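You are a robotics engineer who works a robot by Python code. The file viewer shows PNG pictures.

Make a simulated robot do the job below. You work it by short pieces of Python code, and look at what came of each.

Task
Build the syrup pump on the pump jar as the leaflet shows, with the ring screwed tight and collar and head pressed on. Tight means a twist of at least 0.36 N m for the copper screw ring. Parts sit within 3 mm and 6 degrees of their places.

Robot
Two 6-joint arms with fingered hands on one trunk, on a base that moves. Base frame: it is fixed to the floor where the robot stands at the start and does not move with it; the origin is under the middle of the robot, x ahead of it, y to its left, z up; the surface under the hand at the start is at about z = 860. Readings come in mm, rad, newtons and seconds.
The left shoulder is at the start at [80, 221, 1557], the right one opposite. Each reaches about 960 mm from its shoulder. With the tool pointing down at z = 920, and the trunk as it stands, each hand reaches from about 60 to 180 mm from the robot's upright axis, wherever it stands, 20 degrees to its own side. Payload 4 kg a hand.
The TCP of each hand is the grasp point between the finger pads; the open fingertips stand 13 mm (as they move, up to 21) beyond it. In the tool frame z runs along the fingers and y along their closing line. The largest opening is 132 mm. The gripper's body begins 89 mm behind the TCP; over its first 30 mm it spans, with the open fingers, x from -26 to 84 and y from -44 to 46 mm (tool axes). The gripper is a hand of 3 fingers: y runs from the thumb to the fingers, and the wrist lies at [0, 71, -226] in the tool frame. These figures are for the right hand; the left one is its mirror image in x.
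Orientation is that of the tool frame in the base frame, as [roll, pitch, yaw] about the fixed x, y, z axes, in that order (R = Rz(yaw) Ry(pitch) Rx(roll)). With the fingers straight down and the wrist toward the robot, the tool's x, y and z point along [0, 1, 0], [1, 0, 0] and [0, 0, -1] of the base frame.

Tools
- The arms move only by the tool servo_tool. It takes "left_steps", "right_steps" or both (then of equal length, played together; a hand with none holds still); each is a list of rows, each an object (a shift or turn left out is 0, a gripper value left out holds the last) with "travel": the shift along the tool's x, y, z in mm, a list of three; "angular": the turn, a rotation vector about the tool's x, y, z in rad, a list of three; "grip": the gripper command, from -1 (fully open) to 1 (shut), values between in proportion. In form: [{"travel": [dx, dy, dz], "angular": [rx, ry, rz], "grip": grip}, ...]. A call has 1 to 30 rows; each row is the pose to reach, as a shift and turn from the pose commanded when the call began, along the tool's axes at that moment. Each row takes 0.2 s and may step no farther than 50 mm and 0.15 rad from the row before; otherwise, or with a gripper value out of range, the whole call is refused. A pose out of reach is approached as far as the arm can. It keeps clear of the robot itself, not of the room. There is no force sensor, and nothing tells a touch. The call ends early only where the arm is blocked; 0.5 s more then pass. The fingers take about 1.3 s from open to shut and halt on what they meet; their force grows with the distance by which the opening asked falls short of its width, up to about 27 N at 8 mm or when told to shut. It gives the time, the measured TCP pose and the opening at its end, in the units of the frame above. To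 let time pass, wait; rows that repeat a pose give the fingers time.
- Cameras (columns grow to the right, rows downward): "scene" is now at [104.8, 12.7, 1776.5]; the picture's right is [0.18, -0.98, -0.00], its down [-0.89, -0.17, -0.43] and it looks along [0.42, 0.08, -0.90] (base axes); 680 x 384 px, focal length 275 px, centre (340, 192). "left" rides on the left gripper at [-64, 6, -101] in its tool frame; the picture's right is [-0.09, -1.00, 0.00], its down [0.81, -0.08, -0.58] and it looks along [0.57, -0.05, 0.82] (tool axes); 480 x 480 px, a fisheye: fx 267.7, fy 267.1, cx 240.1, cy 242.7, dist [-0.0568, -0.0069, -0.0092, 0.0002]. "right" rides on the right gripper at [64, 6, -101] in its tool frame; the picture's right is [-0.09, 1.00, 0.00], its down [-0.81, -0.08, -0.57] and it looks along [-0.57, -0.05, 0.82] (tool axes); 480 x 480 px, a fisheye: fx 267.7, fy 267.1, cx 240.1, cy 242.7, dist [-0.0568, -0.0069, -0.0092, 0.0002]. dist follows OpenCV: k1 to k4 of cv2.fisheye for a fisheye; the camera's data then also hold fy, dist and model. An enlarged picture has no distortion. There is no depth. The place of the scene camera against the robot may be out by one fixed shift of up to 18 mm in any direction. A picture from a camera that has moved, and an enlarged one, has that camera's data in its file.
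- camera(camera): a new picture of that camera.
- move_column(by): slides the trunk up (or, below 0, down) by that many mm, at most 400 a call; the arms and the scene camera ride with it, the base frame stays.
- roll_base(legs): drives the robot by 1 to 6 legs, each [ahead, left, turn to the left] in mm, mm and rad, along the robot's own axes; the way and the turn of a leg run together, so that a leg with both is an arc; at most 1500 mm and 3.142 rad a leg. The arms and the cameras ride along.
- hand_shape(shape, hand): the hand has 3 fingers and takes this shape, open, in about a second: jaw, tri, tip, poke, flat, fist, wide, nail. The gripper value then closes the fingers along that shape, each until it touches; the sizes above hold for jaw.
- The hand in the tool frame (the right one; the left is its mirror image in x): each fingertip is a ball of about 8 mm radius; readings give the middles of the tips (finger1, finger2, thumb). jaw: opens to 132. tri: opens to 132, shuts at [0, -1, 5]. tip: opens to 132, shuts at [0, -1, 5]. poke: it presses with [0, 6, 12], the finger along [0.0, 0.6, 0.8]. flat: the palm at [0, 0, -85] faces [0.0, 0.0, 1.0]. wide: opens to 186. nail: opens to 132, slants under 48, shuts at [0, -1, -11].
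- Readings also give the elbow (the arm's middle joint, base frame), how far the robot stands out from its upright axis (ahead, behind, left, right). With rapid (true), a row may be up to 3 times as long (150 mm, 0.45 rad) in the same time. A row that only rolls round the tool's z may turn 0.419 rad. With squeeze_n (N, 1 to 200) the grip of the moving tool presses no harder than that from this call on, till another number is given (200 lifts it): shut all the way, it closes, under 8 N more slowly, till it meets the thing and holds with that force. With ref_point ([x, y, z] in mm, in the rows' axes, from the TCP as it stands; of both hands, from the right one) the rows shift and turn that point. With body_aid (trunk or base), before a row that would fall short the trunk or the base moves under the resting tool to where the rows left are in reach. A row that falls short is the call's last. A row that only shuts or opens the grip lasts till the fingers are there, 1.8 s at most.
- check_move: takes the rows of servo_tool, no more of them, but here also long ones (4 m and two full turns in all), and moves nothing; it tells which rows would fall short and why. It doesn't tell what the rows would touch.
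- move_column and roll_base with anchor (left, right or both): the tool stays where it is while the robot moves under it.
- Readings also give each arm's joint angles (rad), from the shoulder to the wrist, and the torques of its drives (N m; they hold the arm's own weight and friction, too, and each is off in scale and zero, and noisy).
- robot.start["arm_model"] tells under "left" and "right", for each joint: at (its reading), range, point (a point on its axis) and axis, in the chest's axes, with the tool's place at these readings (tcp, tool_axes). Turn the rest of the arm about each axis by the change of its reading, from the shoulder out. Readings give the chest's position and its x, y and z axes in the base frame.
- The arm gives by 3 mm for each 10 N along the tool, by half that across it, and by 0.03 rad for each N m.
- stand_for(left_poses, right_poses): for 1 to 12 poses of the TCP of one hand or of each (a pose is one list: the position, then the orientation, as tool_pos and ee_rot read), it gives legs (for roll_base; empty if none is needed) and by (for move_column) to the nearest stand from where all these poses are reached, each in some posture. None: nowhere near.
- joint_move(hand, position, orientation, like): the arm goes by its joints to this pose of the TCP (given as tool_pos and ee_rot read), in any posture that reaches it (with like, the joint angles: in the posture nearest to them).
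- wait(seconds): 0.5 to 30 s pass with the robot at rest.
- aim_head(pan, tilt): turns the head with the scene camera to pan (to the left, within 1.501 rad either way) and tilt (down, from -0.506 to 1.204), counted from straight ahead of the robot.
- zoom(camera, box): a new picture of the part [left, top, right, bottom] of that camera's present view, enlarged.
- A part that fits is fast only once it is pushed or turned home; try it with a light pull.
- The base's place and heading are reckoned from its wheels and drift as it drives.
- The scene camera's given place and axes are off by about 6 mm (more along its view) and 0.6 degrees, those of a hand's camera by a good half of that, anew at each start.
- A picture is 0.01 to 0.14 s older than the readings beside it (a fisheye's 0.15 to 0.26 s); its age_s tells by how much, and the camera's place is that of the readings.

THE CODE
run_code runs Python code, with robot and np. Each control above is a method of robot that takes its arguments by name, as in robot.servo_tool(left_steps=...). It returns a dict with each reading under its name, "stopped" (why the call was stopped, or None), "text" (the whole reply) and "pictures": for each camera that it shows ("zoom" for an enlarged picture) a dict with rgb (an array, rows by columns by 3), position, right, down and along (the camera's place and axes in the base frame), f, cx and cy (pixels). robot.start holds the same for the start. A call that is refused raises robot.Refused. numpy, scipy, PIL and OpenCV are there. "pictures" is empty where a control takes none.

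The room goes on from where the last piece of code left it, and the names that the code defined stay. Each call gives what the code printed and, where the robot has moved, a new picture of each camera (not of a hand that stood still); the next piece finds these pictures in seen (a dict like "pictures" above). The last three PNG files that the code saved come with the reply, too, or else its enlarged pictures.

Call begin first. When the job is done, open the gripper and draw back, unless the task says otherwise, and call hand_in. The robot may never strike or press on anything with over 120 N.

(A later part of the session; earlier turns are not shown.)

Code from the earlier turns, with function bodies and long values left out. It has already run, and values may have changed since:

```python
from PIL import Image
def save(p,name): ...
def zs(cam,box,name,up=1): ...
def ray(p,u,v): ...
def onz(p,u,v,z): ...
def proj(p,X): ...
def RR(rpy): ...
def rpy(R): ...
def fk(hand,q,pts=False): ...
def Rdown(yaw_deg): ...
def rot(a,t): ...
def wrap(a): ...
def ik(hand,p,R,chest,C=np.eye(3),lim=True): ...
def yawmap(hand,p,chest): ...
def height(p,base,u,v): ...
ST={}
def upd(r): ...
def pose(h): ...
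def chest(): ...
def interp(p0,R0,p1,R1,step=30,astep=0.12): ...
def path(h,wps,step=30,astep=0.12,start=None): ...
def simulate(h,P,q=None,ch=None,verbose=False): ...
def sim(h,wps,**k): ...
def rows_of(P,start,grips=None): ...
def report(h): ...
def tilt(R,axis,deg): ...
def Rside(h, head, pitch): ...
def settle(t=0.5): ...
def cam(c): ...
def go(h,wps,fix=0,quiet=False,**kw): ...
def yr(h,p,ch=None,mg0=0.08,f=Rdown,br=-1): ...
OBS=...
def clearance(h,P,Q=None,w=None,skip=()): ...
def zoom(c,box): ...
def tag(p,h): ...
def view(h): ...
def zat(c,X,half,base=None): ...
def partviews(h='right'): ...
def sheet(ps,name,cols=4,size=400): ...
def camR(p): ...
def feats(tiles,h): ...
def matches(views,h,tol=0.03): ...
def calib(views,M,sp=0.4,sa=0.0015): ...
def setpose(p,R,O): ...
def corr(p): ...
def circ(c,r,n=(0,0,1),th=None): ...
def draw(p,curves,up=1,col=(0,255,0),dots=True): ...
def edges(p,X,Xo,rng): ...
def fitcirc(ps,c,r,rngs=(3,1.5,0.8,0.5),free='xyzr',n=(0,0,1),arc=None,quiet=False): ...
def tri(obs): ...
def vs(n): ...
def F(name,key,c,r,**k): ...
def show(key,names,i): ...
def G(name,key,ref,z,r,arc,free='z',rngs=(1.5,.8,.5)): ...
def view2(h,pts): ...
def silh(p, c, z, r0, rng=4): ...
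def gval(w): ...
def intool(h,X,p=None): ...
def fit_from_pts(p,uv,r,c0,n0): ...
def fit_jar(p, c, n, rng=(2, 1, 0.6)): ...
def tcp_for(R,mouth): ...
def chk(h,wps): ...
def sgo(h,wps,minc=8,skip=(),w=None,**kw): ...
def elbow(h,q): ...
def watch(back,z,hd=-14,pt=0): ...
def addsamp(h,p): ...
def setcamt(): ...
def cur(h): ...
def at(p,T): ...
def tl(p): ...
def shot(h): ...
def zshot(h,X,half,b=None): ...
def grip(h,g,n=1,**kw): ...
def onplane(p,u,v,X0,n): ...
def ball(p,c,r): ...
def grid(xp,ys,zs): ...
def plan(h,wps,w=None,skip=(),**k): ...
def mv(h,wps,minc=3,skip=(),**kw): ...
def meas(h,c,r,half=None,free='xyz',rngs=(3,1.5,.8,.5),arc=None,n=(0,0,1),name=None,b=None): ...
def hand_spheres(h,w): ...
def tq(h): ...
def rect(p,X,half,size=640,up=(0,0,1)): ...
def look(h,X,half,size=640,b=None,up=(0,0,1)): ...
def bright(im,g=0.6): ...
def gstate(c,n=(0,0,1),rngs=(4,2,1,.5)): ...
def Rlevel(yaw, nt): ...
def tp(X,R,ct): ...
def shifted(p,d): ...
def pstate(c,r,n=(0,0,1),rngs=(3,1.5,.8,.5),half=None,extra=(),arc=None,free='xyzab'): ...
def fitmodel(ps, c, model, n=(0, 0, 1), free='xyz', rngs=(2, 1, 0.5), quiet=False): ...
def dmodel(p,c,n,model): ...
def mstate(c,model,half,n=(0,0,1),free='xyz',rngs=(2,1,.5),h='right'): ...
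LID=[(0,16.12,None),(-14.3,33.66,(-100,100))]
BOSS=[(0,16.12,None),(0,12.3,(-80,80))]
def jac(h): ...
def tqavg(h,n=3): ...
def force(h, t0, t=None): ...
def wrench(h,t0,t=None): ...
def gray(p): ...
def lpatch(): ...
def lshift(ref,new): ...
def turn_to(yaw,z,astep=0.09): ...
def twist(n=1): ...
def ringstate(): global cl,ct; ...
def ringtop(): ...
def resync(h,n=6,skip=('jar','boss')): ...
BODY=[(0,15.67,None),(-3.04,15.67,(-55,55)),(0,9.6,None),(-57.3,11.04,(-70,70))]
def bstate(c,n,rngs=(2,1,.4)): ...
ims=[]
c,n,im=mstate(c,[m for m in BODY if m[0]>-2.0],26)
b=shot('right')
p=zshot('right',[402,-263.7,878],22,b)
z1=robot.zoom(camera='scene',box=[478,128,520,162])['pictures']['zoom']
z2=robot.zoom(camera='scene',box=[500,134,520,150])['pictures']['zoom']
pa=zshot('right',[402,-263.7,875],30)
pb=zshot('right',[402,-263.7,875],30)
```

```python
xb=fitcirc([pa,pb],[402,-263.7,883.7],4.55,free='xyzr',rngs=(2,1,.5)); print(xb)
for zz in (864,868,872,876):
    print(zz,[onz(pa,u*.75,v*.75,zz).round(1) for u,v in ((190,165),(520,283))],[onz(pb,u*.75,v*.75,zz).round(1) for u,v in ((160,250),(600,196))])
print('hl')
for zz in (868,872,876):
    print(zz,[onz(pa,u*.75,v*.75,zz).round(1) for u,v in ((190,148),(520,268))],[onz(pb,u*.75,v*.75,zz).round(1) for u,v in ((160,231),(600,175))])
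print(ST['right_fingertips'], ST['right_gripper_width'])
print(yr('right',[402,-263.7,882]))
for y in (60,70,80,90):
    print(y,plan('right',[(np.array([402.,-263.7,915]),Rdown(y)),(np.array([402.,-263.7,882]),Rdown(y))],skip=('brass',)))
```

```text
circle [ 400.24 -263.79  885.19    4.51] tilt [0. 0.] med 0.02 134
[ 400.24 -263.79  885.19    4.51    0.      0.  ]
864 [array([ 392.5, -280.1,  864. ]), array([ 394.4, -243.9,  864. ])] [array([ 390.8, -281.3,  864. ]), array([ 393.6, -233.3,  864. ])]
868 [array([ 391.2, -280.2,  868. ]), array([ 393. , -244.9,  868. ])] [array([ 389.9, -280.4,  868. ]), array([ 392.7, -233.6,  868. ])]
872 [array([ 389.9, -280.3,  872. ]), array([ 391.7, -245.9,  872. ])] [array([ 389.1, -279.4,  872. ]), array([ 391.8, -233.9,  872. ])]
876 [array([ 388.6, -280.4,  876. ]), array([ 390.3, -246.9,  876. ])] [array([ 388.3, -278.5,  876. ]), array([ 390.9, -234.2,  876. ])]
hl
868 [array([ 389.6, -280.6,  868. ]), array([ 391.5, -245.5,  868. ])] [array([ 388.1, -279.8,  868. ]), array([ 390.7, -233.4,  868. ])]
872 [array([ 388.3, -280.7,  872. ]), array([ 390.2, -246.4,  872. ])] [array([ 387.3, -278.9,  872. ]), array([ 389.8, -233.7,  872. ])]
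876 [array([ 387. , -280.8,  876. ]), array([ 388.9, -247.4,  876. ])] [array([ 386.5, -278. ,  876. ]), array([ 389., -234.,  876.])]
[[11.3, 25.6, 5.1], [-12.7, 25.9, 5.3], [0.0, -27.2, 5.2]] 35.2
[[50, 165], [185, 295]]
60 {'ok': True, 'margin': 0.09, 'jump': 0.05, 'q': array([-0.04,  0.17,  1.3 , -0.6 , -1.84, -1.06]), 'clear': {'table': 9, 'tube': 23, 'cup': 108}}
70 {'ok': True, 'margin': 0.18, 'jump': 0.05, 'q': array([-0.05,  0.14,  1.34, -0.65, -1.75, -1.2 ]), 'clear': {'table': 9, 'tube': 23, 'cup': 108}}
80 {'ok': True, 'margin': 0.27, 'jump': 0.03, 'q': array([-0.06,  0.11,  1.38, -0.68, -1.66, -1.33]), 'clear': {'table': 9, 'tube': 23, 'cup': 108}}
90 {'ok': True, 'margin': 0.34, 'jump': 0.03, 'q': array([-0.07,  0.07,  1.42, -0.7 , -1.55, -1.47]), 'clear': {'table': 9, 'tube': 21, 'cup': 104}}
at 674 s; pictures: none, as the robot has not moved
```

```python
mv('right',[(np.array([490.,-255,915]),Rdown(90))],quiet=True); settle()
pc_=zshot('right',[398,-263.7,875],24)
mv('right',[(np.array([400.,-240,925]),Rdown(90)),(np.array([310.,-240,915]),Rdown(90)),(np.array([305.,-250,880]),Rdown(90))],quiet=True); settle()
pd_=zshot('right',[398,-263.7,875],24)
mv('right',[(np.array([310.,-240,920]),Rdown(90)),(np.array([402.,-255,920]),Rdown(80))],quiet=True)
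sheet([pc_,pd_],'a.png',2,720)
print(pc_['position'],pd_['position'])
```

```text
[ 423.06 -250.43 1019.94] [ 238.06 -245.43  984.94]
at 682 s; pictures: scene, right, a.png
```

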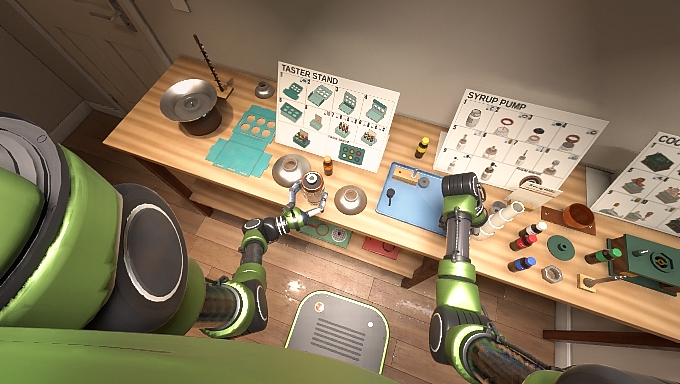

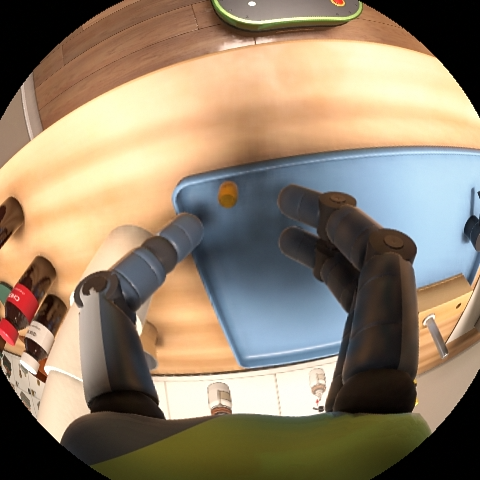

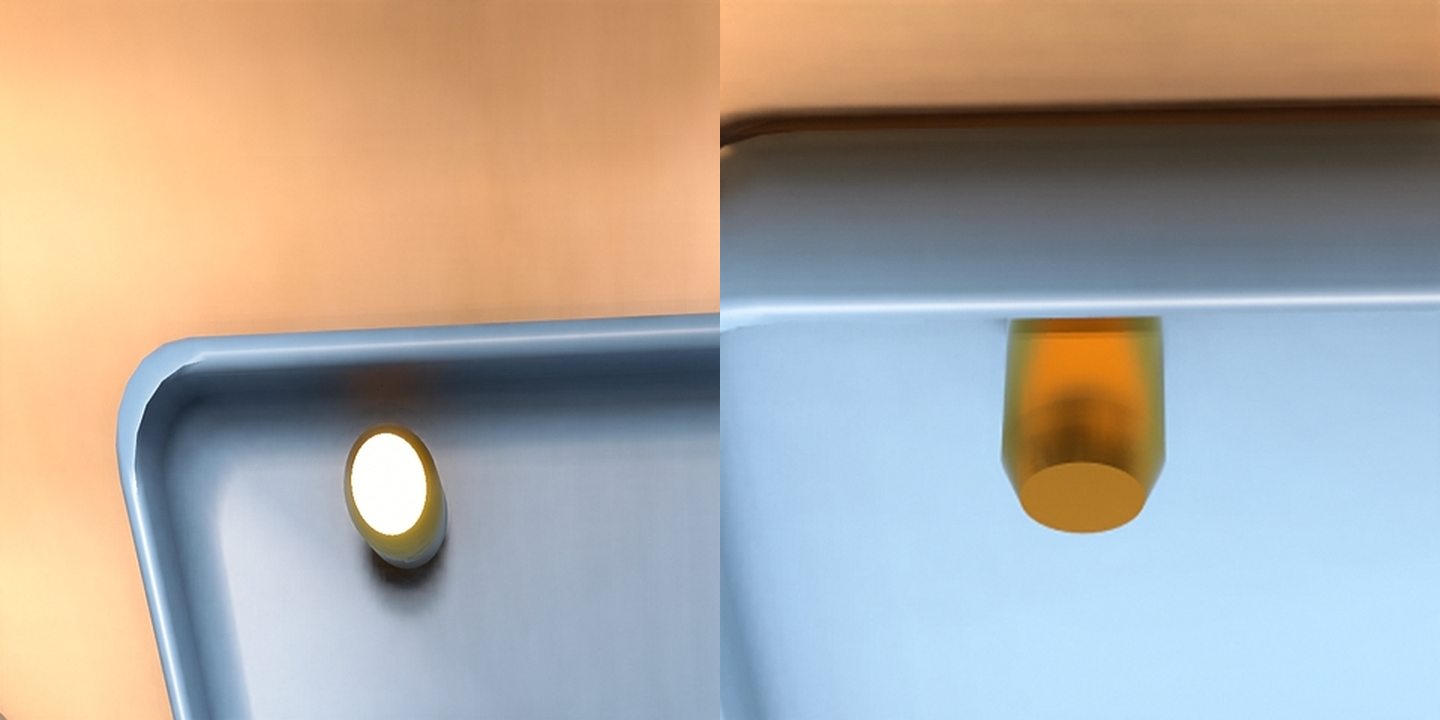

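```python
xb=fitcirc([pa,pb,pc_,pd_],[401,-263.7,884.5],4.55,free='xyzr',rngs=(2,1,.5)); print(xb)
import PIL.ImageDraw as ID
W,Hh=900,600
img=Image.new('RGB',(W,Hh),'white'); d=ID.Draw(img)
def px(x,z): return ((x-370)*20,Hh-(z-858)*20)
def line(p,u,v,col):
    a=onz(p,u,v,858); b=onz(p,u,v,888); 
    d.line([px(a[0]-0.05*(a[1]+263.7),858),px(b[0]-0.05*(b[1]+263.7),888)],fill=col)
k=480/720
line(pc_,385*k,329*k,'red'); line(pc_,385*k,356*k,'red'); line(pc_,385*k,395*k,'orange')
line(pd_,365*k,317*k,'blue'); line(pd_,365*k,123*k,'blue')
line(pb,380*.75,226*.75,'green'); line(pb,380*.75,183*.75,'green')
line(pa,350*.75,222*.75,'black'); line(pa,370*.75,160*.75,'black')
for x in range(370,415,5): d.line([px(x,858),px(x,888)],fill=(220,220,220)); d.text(px(x,859),str(x),fill='black')
for z in range(860,888,5): d.line([px(370,z),px(415,z)],fill=(220,220,220)); d.text(px(370,z),str(z),fill='black')
img.save('b.png')
c=xb[:3]
ims=[draw(p,[circ(c,4.55),circ(c-[0,0,4],6),circ(c-[0,0,20],6)]) for p in (pd_,pc_)]
sheet(ims,'a.png',2,640)
```

```text
circle [ 400.95 -263.87  886.39    4.5 ] tilt [0. 0.] med 0.04 277
[ 400.95 -263.87  886.39    4.5     0.      0.  ]
at 682 s; pictures: b.png, a.png
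```

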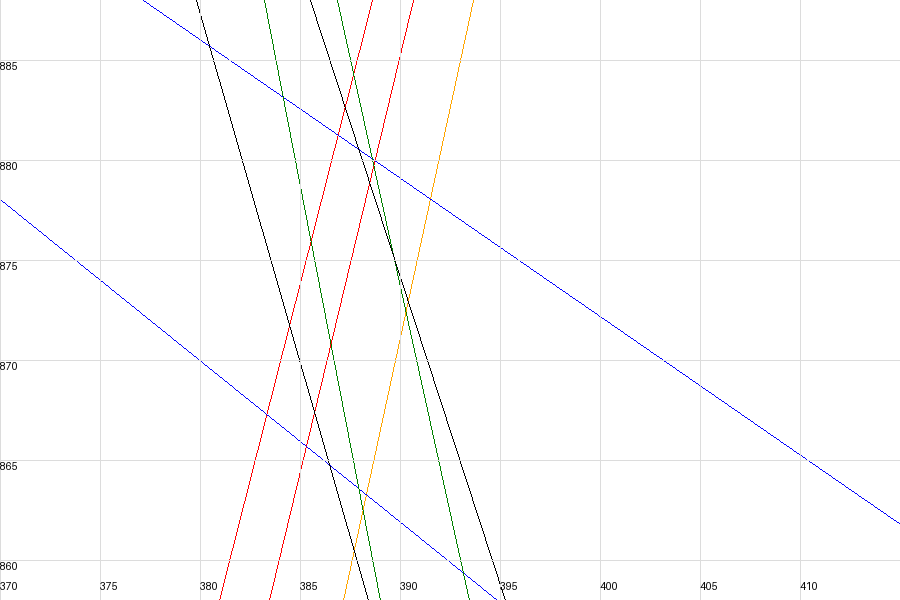

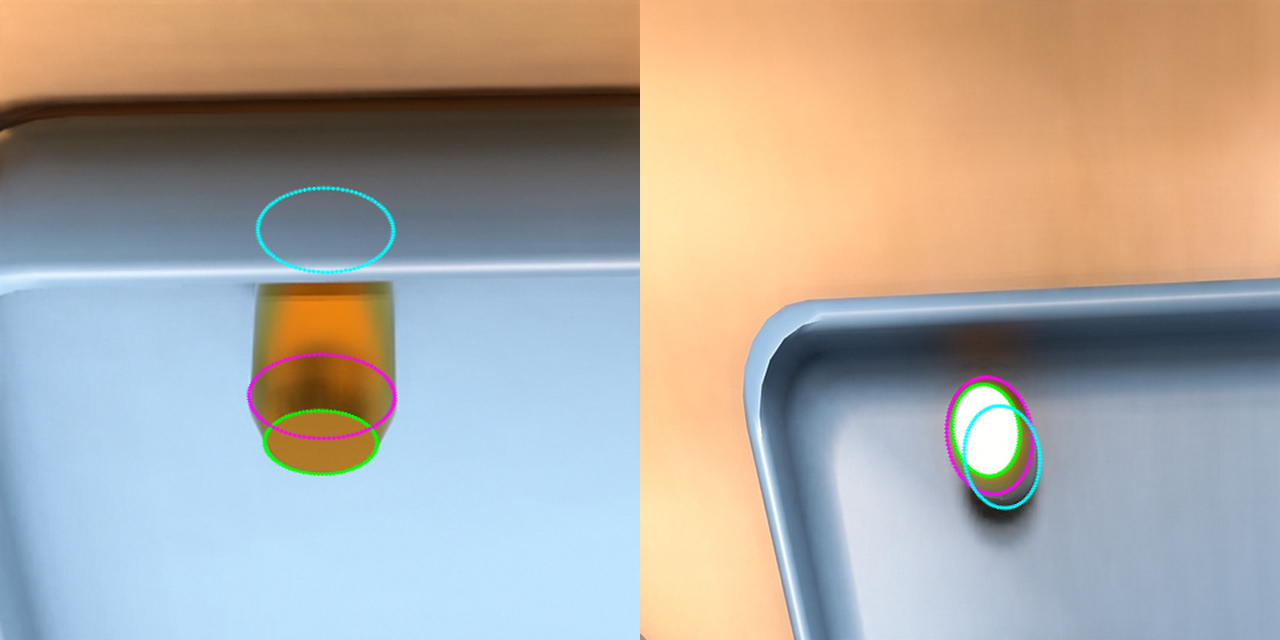

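```python
BR=[(0,4.5,None)]
BP=np.array([400.95,-263.9,886.4])
Rb_=Rdown(65)
grip('right',gval(16),n=1)
gc=np.array([0.3,2.7,0])
tgt=BP+[4.2,0,0]-Rb_@gc
mv('right',[(np.r_[tgt[:2],915],Rb_),(np.r_[tgt[:2],903],Rb_)],skip=('brass',),quiet=True); settle()
c,n,im=mstate(BP,BR,20,free='xy')
print(ST['right_fingertips'])
sheet([im,look('right',BP,40)],'a.png',2,640)
```

```text
fit [ 401.36 -264.37  886.4 ] tilt [0. 0.] med 0.01 119
  in tool [ 3.53  0.67 16.6 ] [ 0.  0. -1.] w 15.4
[[11.6, 16.6, 4.6], [-11.4, 16.4, 4.6], [-0.3, -16.2, 3.5]]
at 686 s; pictures: scene, right, a.png
```

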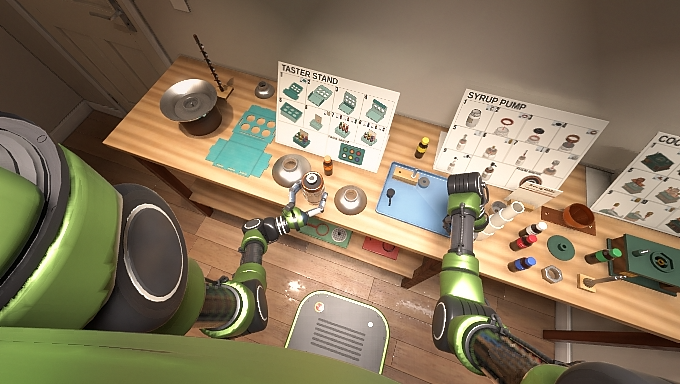

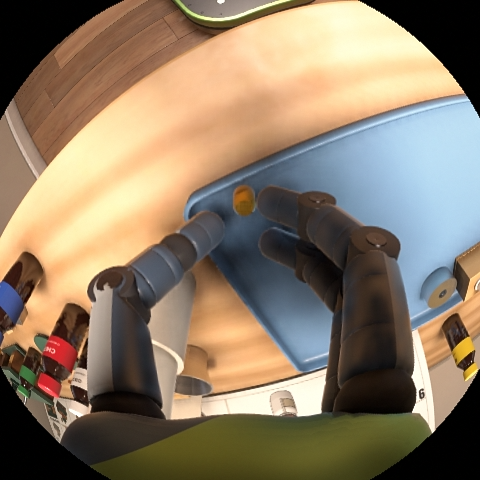

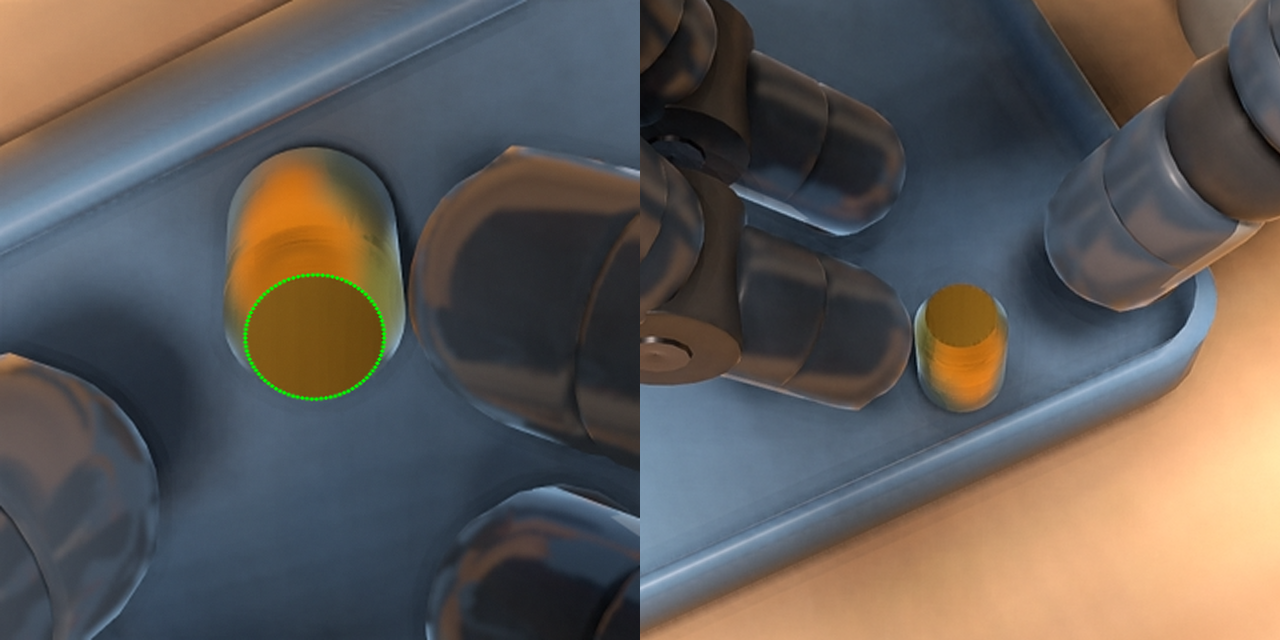

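```python
t0=None; ims=[]
for zz in (899,895,891,887,884):
    mv('right',[(np.r_[tgt[:2]+[0.2,-0.3],zz],Rb_)],skip=('brass',),quiet=True)
    if t0 is None: t0=tq('right')
    F_=force('right',t0); print(zz,F_)
    if F_[2]>4: break
c,n,im=mstate(BP,BR,20,free='xy')
sheet([im,look('right',BP,40)],'a.png',2,640)
```

```text
899 [-0. -0. -0.]
895 [0.24 0.04 0.15]
891 [0.24 0.05 0.59]
887 [0.16 0.01 0.41]
884 [0.69 0.06 0.95]
fit [ 399.89 -264.07  886.4 ] tilt [0. 0.] med 0.02 116
  in tool [ 5.3   0.51 -2.4 ] [ 0.  0. -1.] w 15.3
at 691 s; pictures: scene, right, a.png
```

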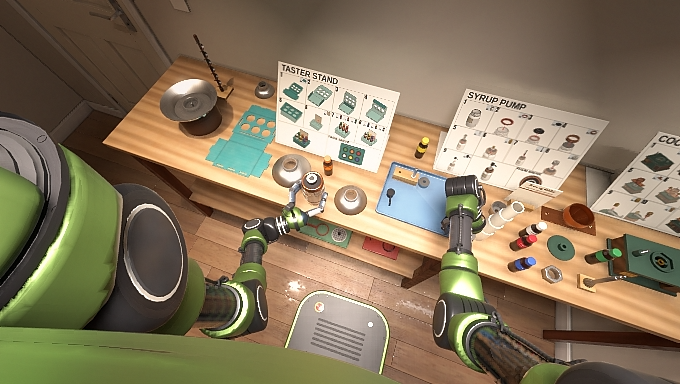

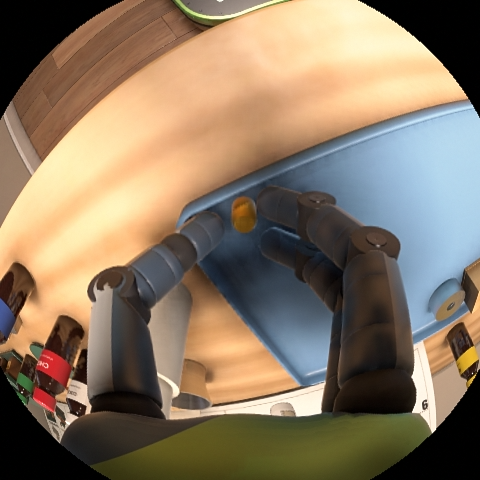

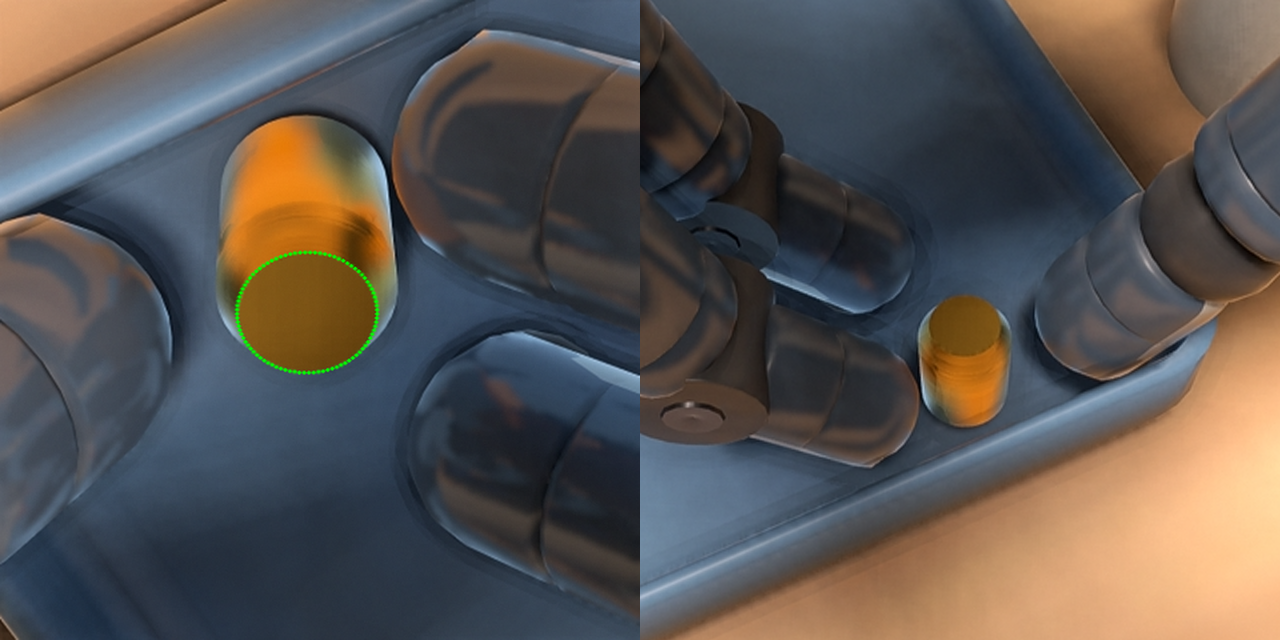

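```python
P,R=cur('right')
mv('right',[(P+R@[1.3,0,0],R)],skip=('brass',),quiet=True)
c,n,im0=mstate(c,BR,20,free='xy')
grip('right',1,n=1,squeeze_n=4); settle()
print(ST['right_fingertips'],ST['right_gripper_width'])
c,n,im=mstate(c,BR,20,free='xy',rngs=(3,2,1,.5))
sheet([im0,im,look('right',BP,40)],'a.png',3,560)
```

```text
fit [ 399.6 -263.3  886.4] tilt [0. 0.] med 0.01 115
  in tool [ 4.6   1.08 -2.4 ] [ 0.  0. -1.] w 15.7
[[12.6, 9.9, 6.0], [-11.8, 5.8, 5.0], [-0.1, -10.6, 4.4]] 2.2
fit [ 400.79 -264.3   886.4 ] tilt [0. 0.] med 0.02 113
  in tool [ 3.08  0.68 -2.4 ] [ 0.  0. -1.] w 2.2
at 695 s; pictures: scene, right, a.png
```

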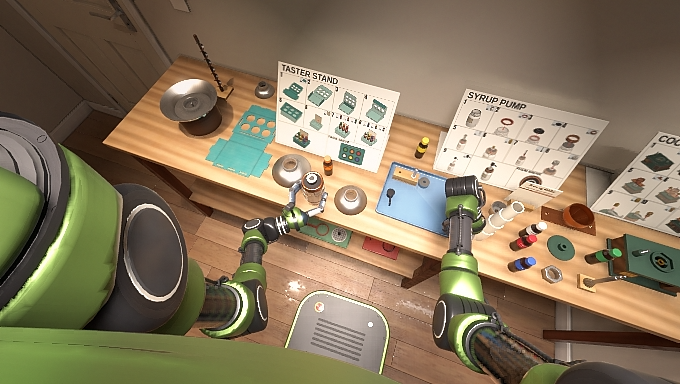

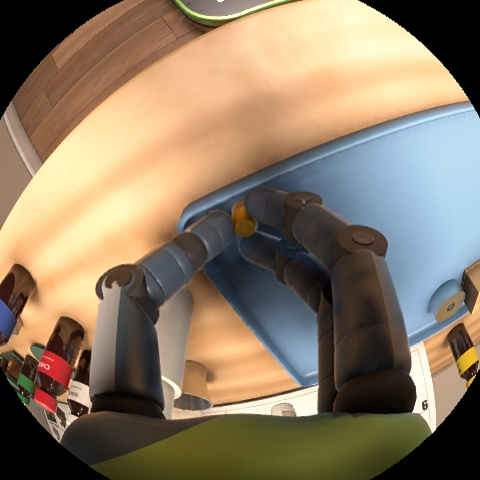

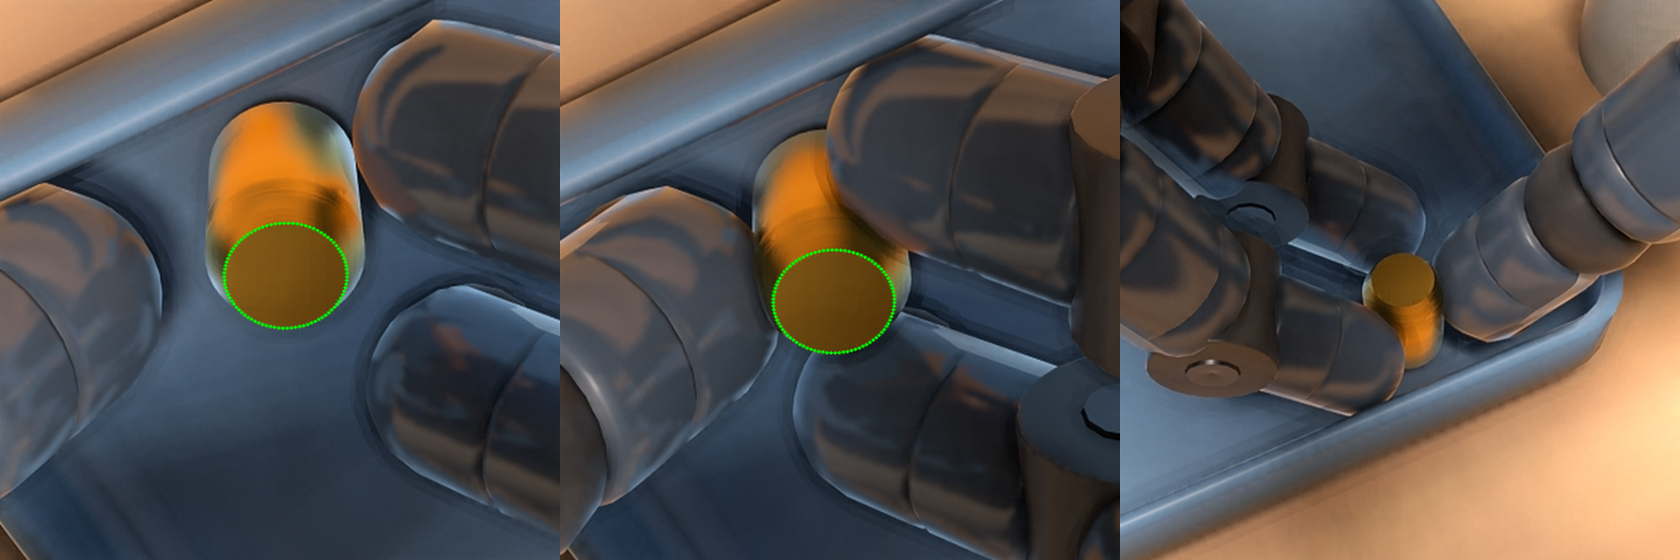

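```python
grip('right',1,n=1,squeeze_n=8)
P,R=cur('right')
mv('right',[(P+[1,0,3],R),(P+[25,15,3],R)],skip=('brass',),quiet=True); settle()
print(ST['right_fingertips'],ST['right_gripper_width'])
c1=c+[25,15,3]
c1,n,im=mstate(c1,BR,20,free='xyz',rngs=(3,2,1,.5))
sheet([im,look('right',c1,40)],'a.png',2,640)
```

```text
[[12.6, 9.9, 6.0], [-12.1, 5.2, 4.1], [0.5, -11.2, 3.7]] 3.8
fit [ 425.29 -248.54  890.63] tilt [0. 0.] med 0.06 103
  in tool [ 3.86  1.16 -3.63] [ 0.  0. -1.] w 3.8
at 697 s; pictures: scene, right, a.png
```

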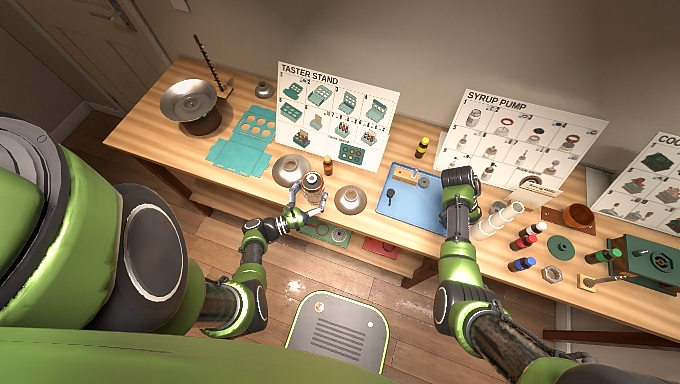

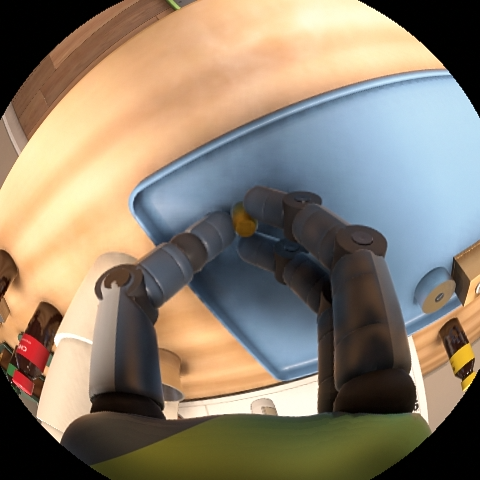

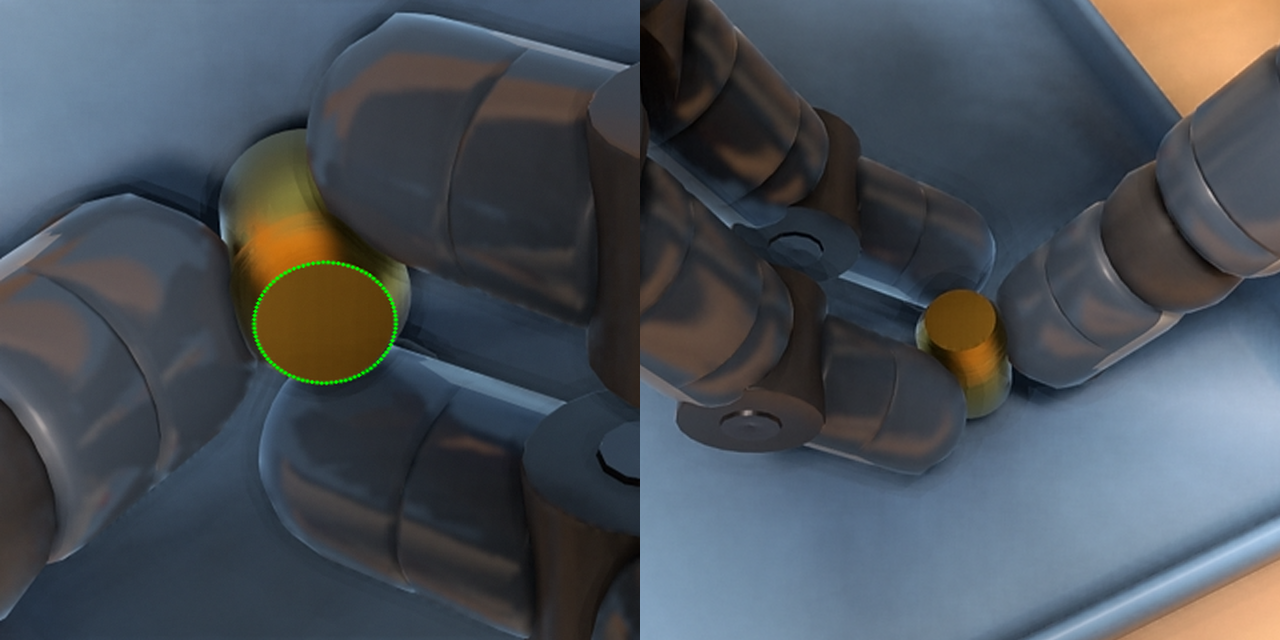

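```python
P,R=cur('right')
mv('right',[(P+[15,25,0],R)],skip=('brass',),quiet=True)
P,R=cur('right')
mv('right',[(P+[0,0,-2],R)],skip=('brass',),quiet=True); t0=tq('right')
for dz_ in (3,4,4.7):
    mv('right',[(P+[0,0,-dz_],R)],skip=('brass',),quiet=True); print(dz_,force('right',t0))
grip('right',gval(8),n=2); grip('right',gval(20),n=2); settle()
c2=c1+[15,25,-4]
c2,n,im=mstate(c2,BR,20,free='xyz',rngs=(3,2,1,.5))
sheet([im,look('right',c2,40)],'a.png',2,640)
```

```text
3 [ 0.18 -0.46 -1.14]
4 [ 0.11 -0.41  1.02]
4.7 [-0.02  0.22  0.64]
fit [ 442.11 -224.42  885.65] tilt [0. 0.] med 0.01 118
  in tool [ 1.85  1.13 -3.35] [ 0.  0. -1.] w 21.0
at 705 s; pictures: scene, right, a.png
```

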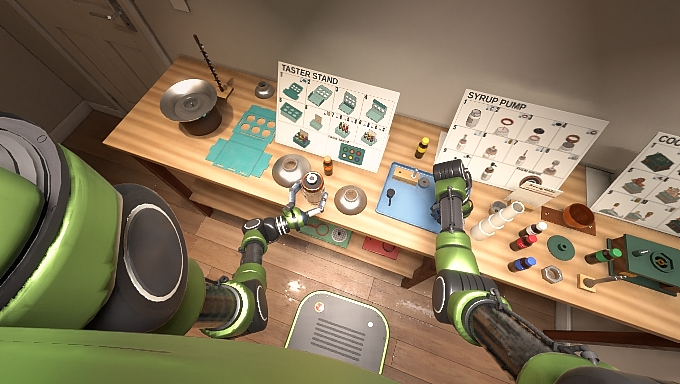

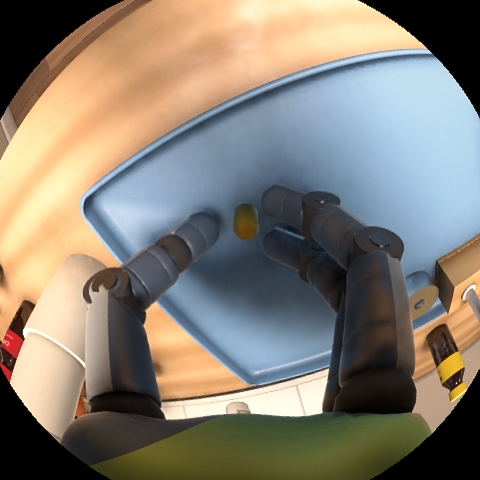

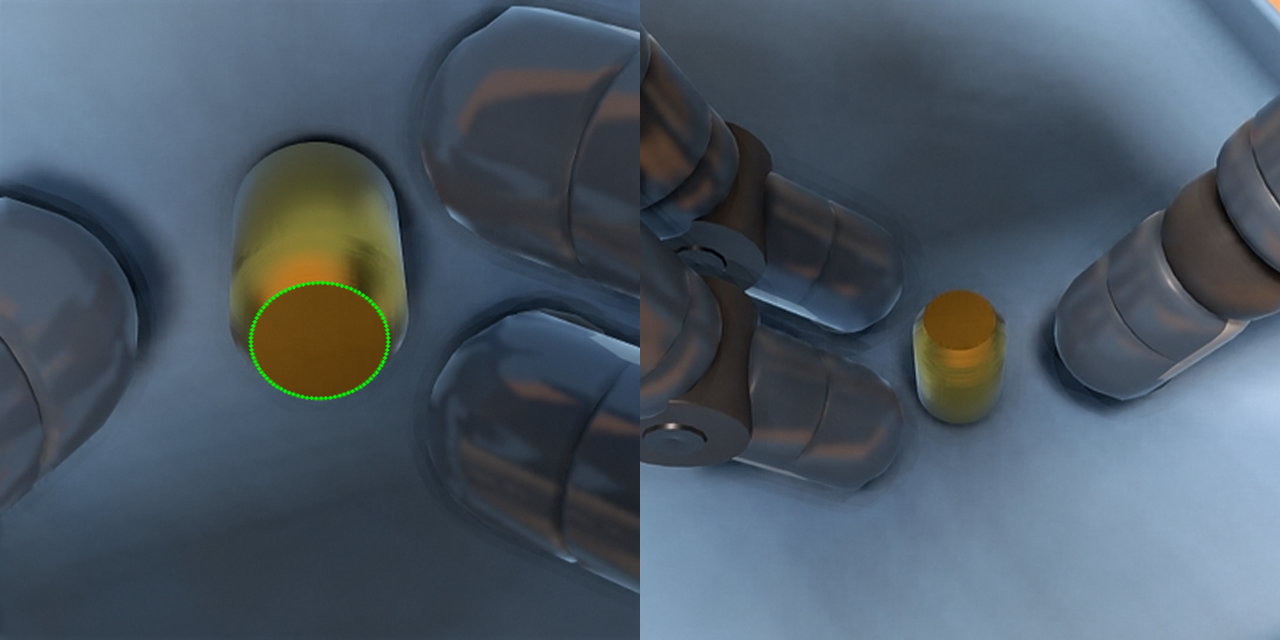

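```python
OBS['brass']=(442,-224.4,6,886)
P,R=cur('right'); Rb_=Rdown(125); gc=np.array([0.5,2.7,-2.0])
P1,_=tp(c2,Rb_,gc)
mv('right',[(P+[0,0,25],R),(P1+[0,0,22],Rb_),(P1+[0,0,4],Rb_)],skip=('brass',),quiet=True); settle()
c2,n,im=mstate(c2,BR,20,free='xyz',rngs=(3,2,1,.5))
for i in range(3):
    mv('right',[tp(c2,Rb_,gc)],skip=('brass',),quiet=True); settle()
    c2,n,im=mstate(c2,BR,20,free='xyz',rngs=(2,1,.5))
    if np.abs(intool('right',c2,cur('right'))-gc)[:2].max()<0.5: break
grip('right',1,n=1,squeeze_n=4); grip('right',1,n=1,squeeze_n=9); settle()
print(ST['right_fingertips'],ST['right_gripper_width'])
P,R=cur('right'); mv('right',[(P+[0,0,4],R)],skip=('brass',),quiet=True); settle(1.0)
c3,n,im2=mstate(c2+[0,0,4],BR,20,free='xyz',rngs=(3,2,1,.5))
print(ST['right_fingertips'],ST['right_gripper_width'])
sheet([im,im2,look('right',c3,40)],'a.png',3,560)
```

```text
fit [ 443.89 -226.16  885.75] tilt [0. 0.] med 0.01 119
  in tool [0.04 0.25 1.89] [ 0.  0. -1.] w 21.0
fit [ 443.31 -225.77  885.81] tilt [0. 0.] med 0.01 115
  in tool [ 0.75  3.36 -2.06] [ 0.  0. -1.] w 21.0
fit [ 444.02 -225.97  885.57] tilt [0. 0.] med 0.01 116
  in tool [ 0.04  2.13 -1.76] [ 0.  0. -1.] w 21.0
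fit [ 444.72 -226.18  885.28] tilt [0. 0.] med 0.01 116
  in tool [ 0.04  2.13 -1.71] [ 0.  0. -1.] w 21.0
[[11.5, 3.4, 4.6], [-12.2, 5.5, 3.7], [-0.5, -5.5, 2.9]] 0.0
fit [ 444.57 -225.96  889.81] tilt [0. 0.] med 0.13 48
  in tool [ 0.04  2.39 -2.24] [ 0.  0. -1.] w 0.0
[[12.1, 3.5, 4.8], [-12.2, 5.6, 3.8], [-0.5, -5.5, 2.9]] 0.0
at 719 s; pictures: scene, right, a.png
```

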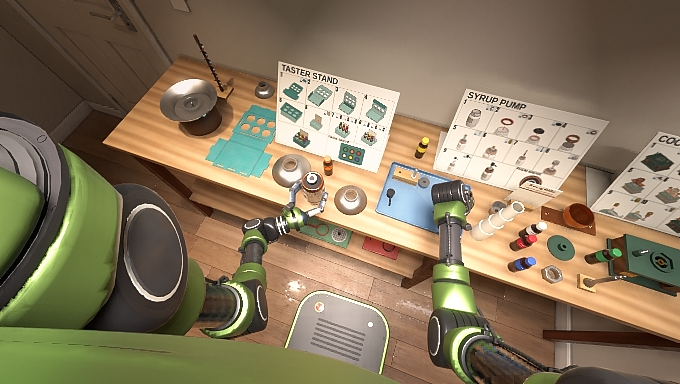

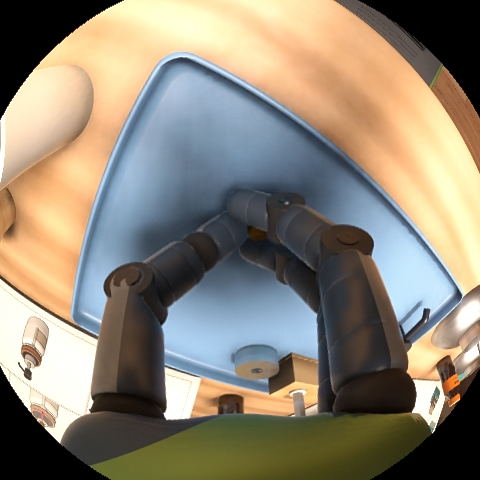

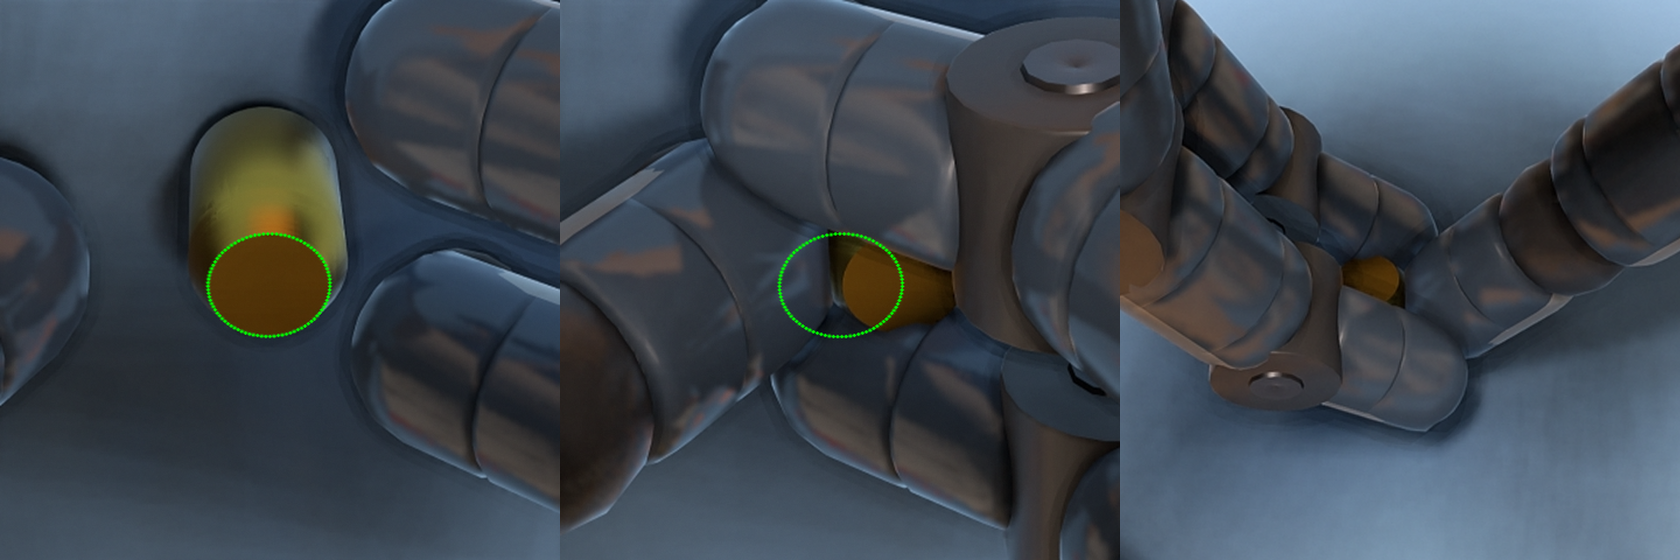

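```python
P,R=cur('right')
Xc=P+R@[0,7,-2]
pa=zshot('right',Xc,14)
mv('right',[(P+[0,0,-4],R)],skip=('brass',),quiet=True); settle()
P,R=cur('right'); Xc=P+R@[0,7,-2]
pb=zshot('right',Xc,14)
sheet([bright(pa),bright(pb)],'a.png',2,640)
print(ST['right_fingertips'])
```

```text
Traceback (most recent call last):
  File "code109", line 7, in <module>
    sheet([bright(pa),bright(pb)],'a.png',2,640)
           ~~~~~~^^^^
  File "code46", line 11, in bright
    def bright(im,g=0.6): return (255*(im/255.)**g).astype(np.uint8)
                                       ~~^~~~~
TypeError: unsupported operand type(s) for /: 'dict' and 'float'
at 721 s; pictures: scene, right, 1964_zoom.png, 1970_zoom.png
```

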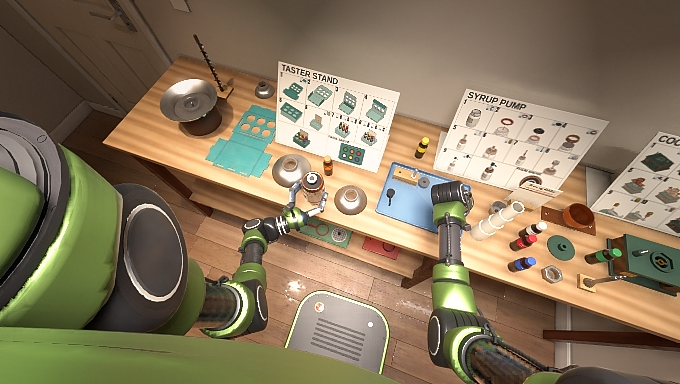

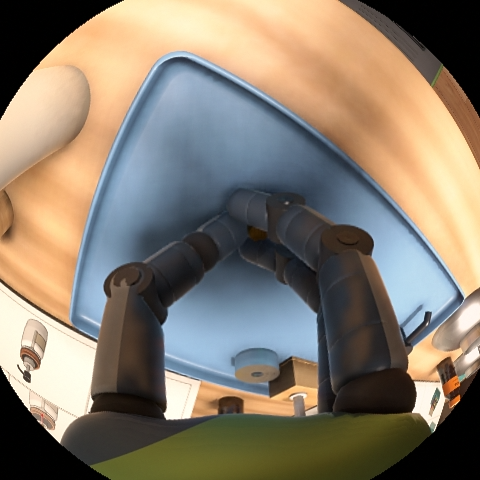

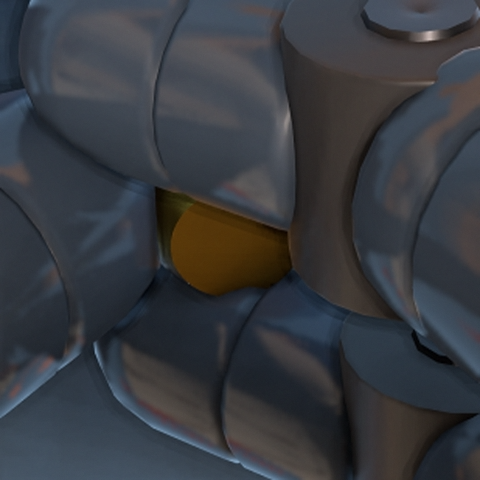

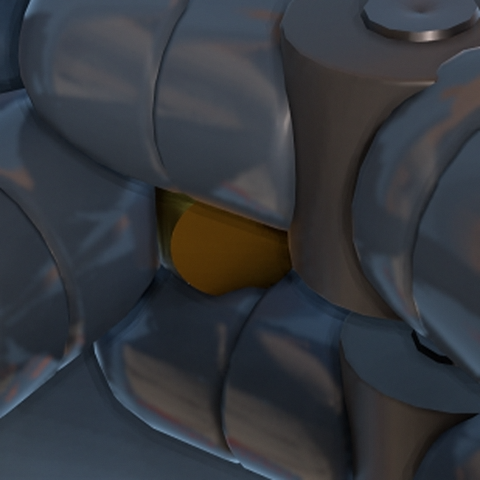

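```python
ims=[]
for w in (3,7,12,20):
    grip('right',gval(w),n=2); print(w,ST['right_fingertips']); ims.append(bright(zshot('right',Xc,20)['rgb']))
sheet(ims,'a.png',2,560)
```

```text
3 [[12.2, 10.3, 4.7], [-11.2, 11.4, 6.1], [0.2, -9.8, 3.7]]
7 [[12.5, 12.7, 6.1], [-11.8, 12.6, 5.0], [0.2, -12.4, 3.6]]
12 [[12.6, 15.8, 4.4], [-11.6, 14.5, 5.3], [-0.4, -15.0, 4.0]]
20 [[11.9, 18.8, 5.0], [-12.1, 18.8, 4.1], [0.4, -18.7, 4.2]]
at 726 s; pictures: scene, right, a.png
```

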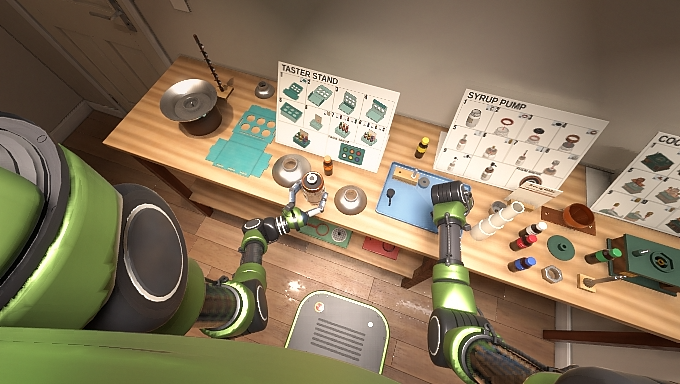

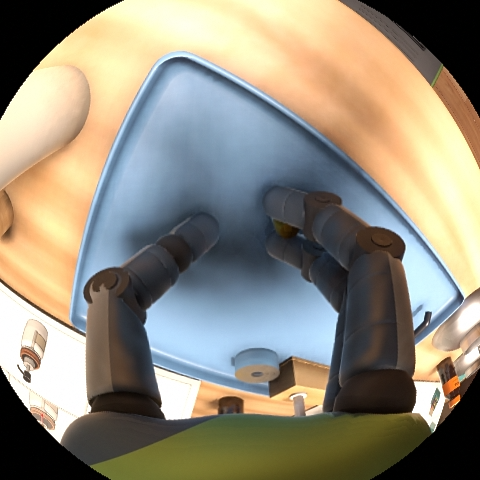

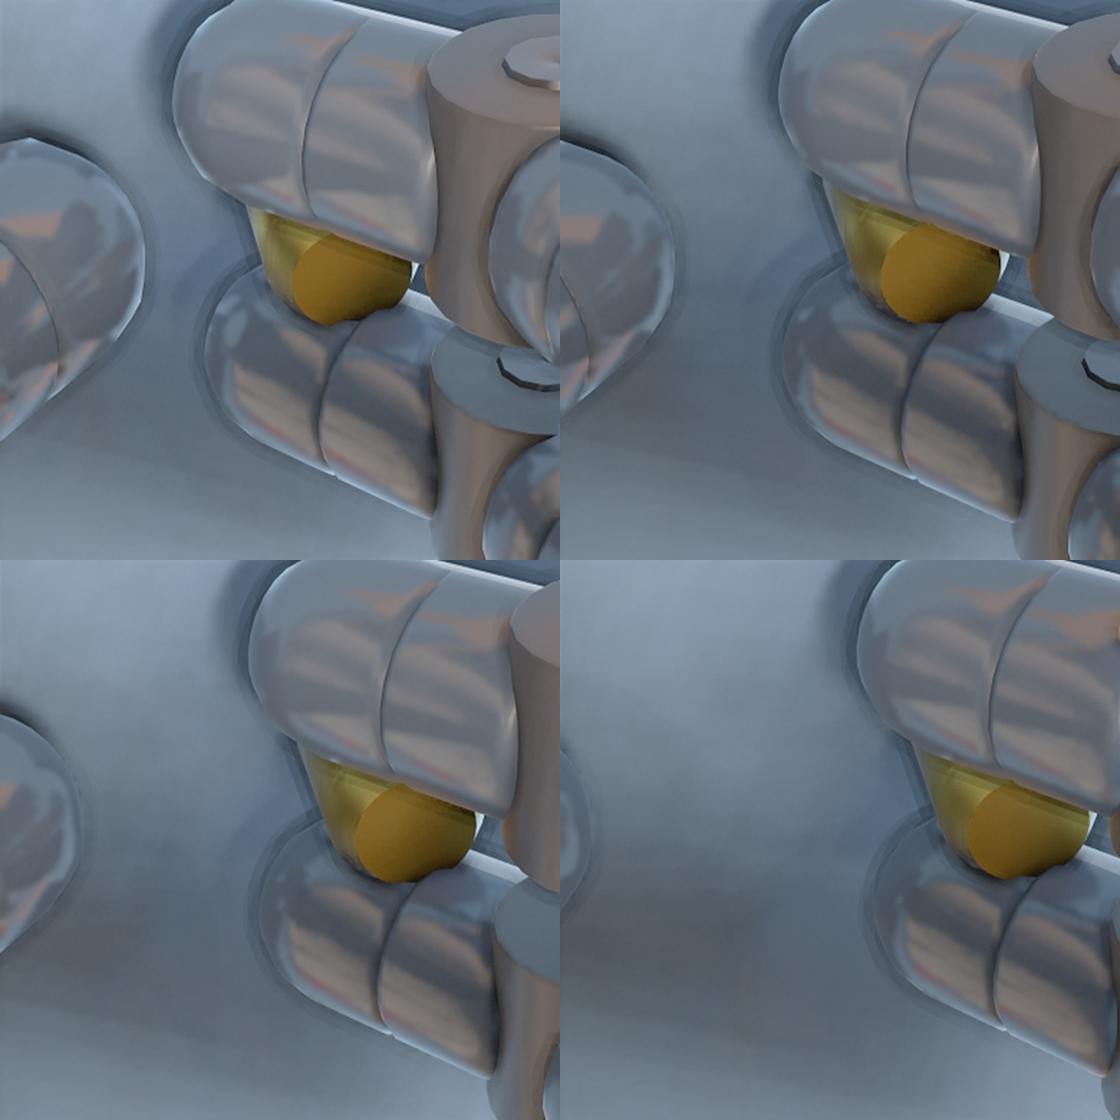

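```python
P,R=cur('right')
def btop(y=21,z=-2):
    P,R=cur('right'); return P+R@[0,y,z]
mv('right',[(P+[0,0,3],R)],skip=('brass',),quiet=True); settle()
ims=[bright(zshot('right',btop(),14)['rgb'])]
settle(20)
ims.append(bright(zshot('right',btop(),14)['rgb']))
ims.append(bright(look('left',btop(21,10),45)))
sheet(ims,'a.png',3,560)
```

```text
Traceback (most recent call last):
  File "code111", line 8, in <module>
    ims.append(bright(look('left',btop(21,10),45)))
                      ~~~~^^^^^^^^^^^^^^^^^^^^^^^
  File "code46", line 10, in look
    def look(h,X,half,size=640,b=None,up=(0,0,1)): return rect(zshot(h,X,half*1.12,b),X,half,size,up)
                                                               ~~~~~^^^^^^^^^^^^^^^^^
  File "code40", line 26, in zshot
    return at(zat(h,X,half,b),cur(h))
  File "code40", line 20, in at
    t,R=T; tc,Rc=CAMT[p['hand']]; q=setpose(p,R@Rc,t+R@tc); q['T']=T; return q
                      ~^^^^^^^^
TypeError: 'NoneType' object is not subscriptable
at 748 s; pictures: scene, 1990_zoom.png, 1993_zoom.png
```

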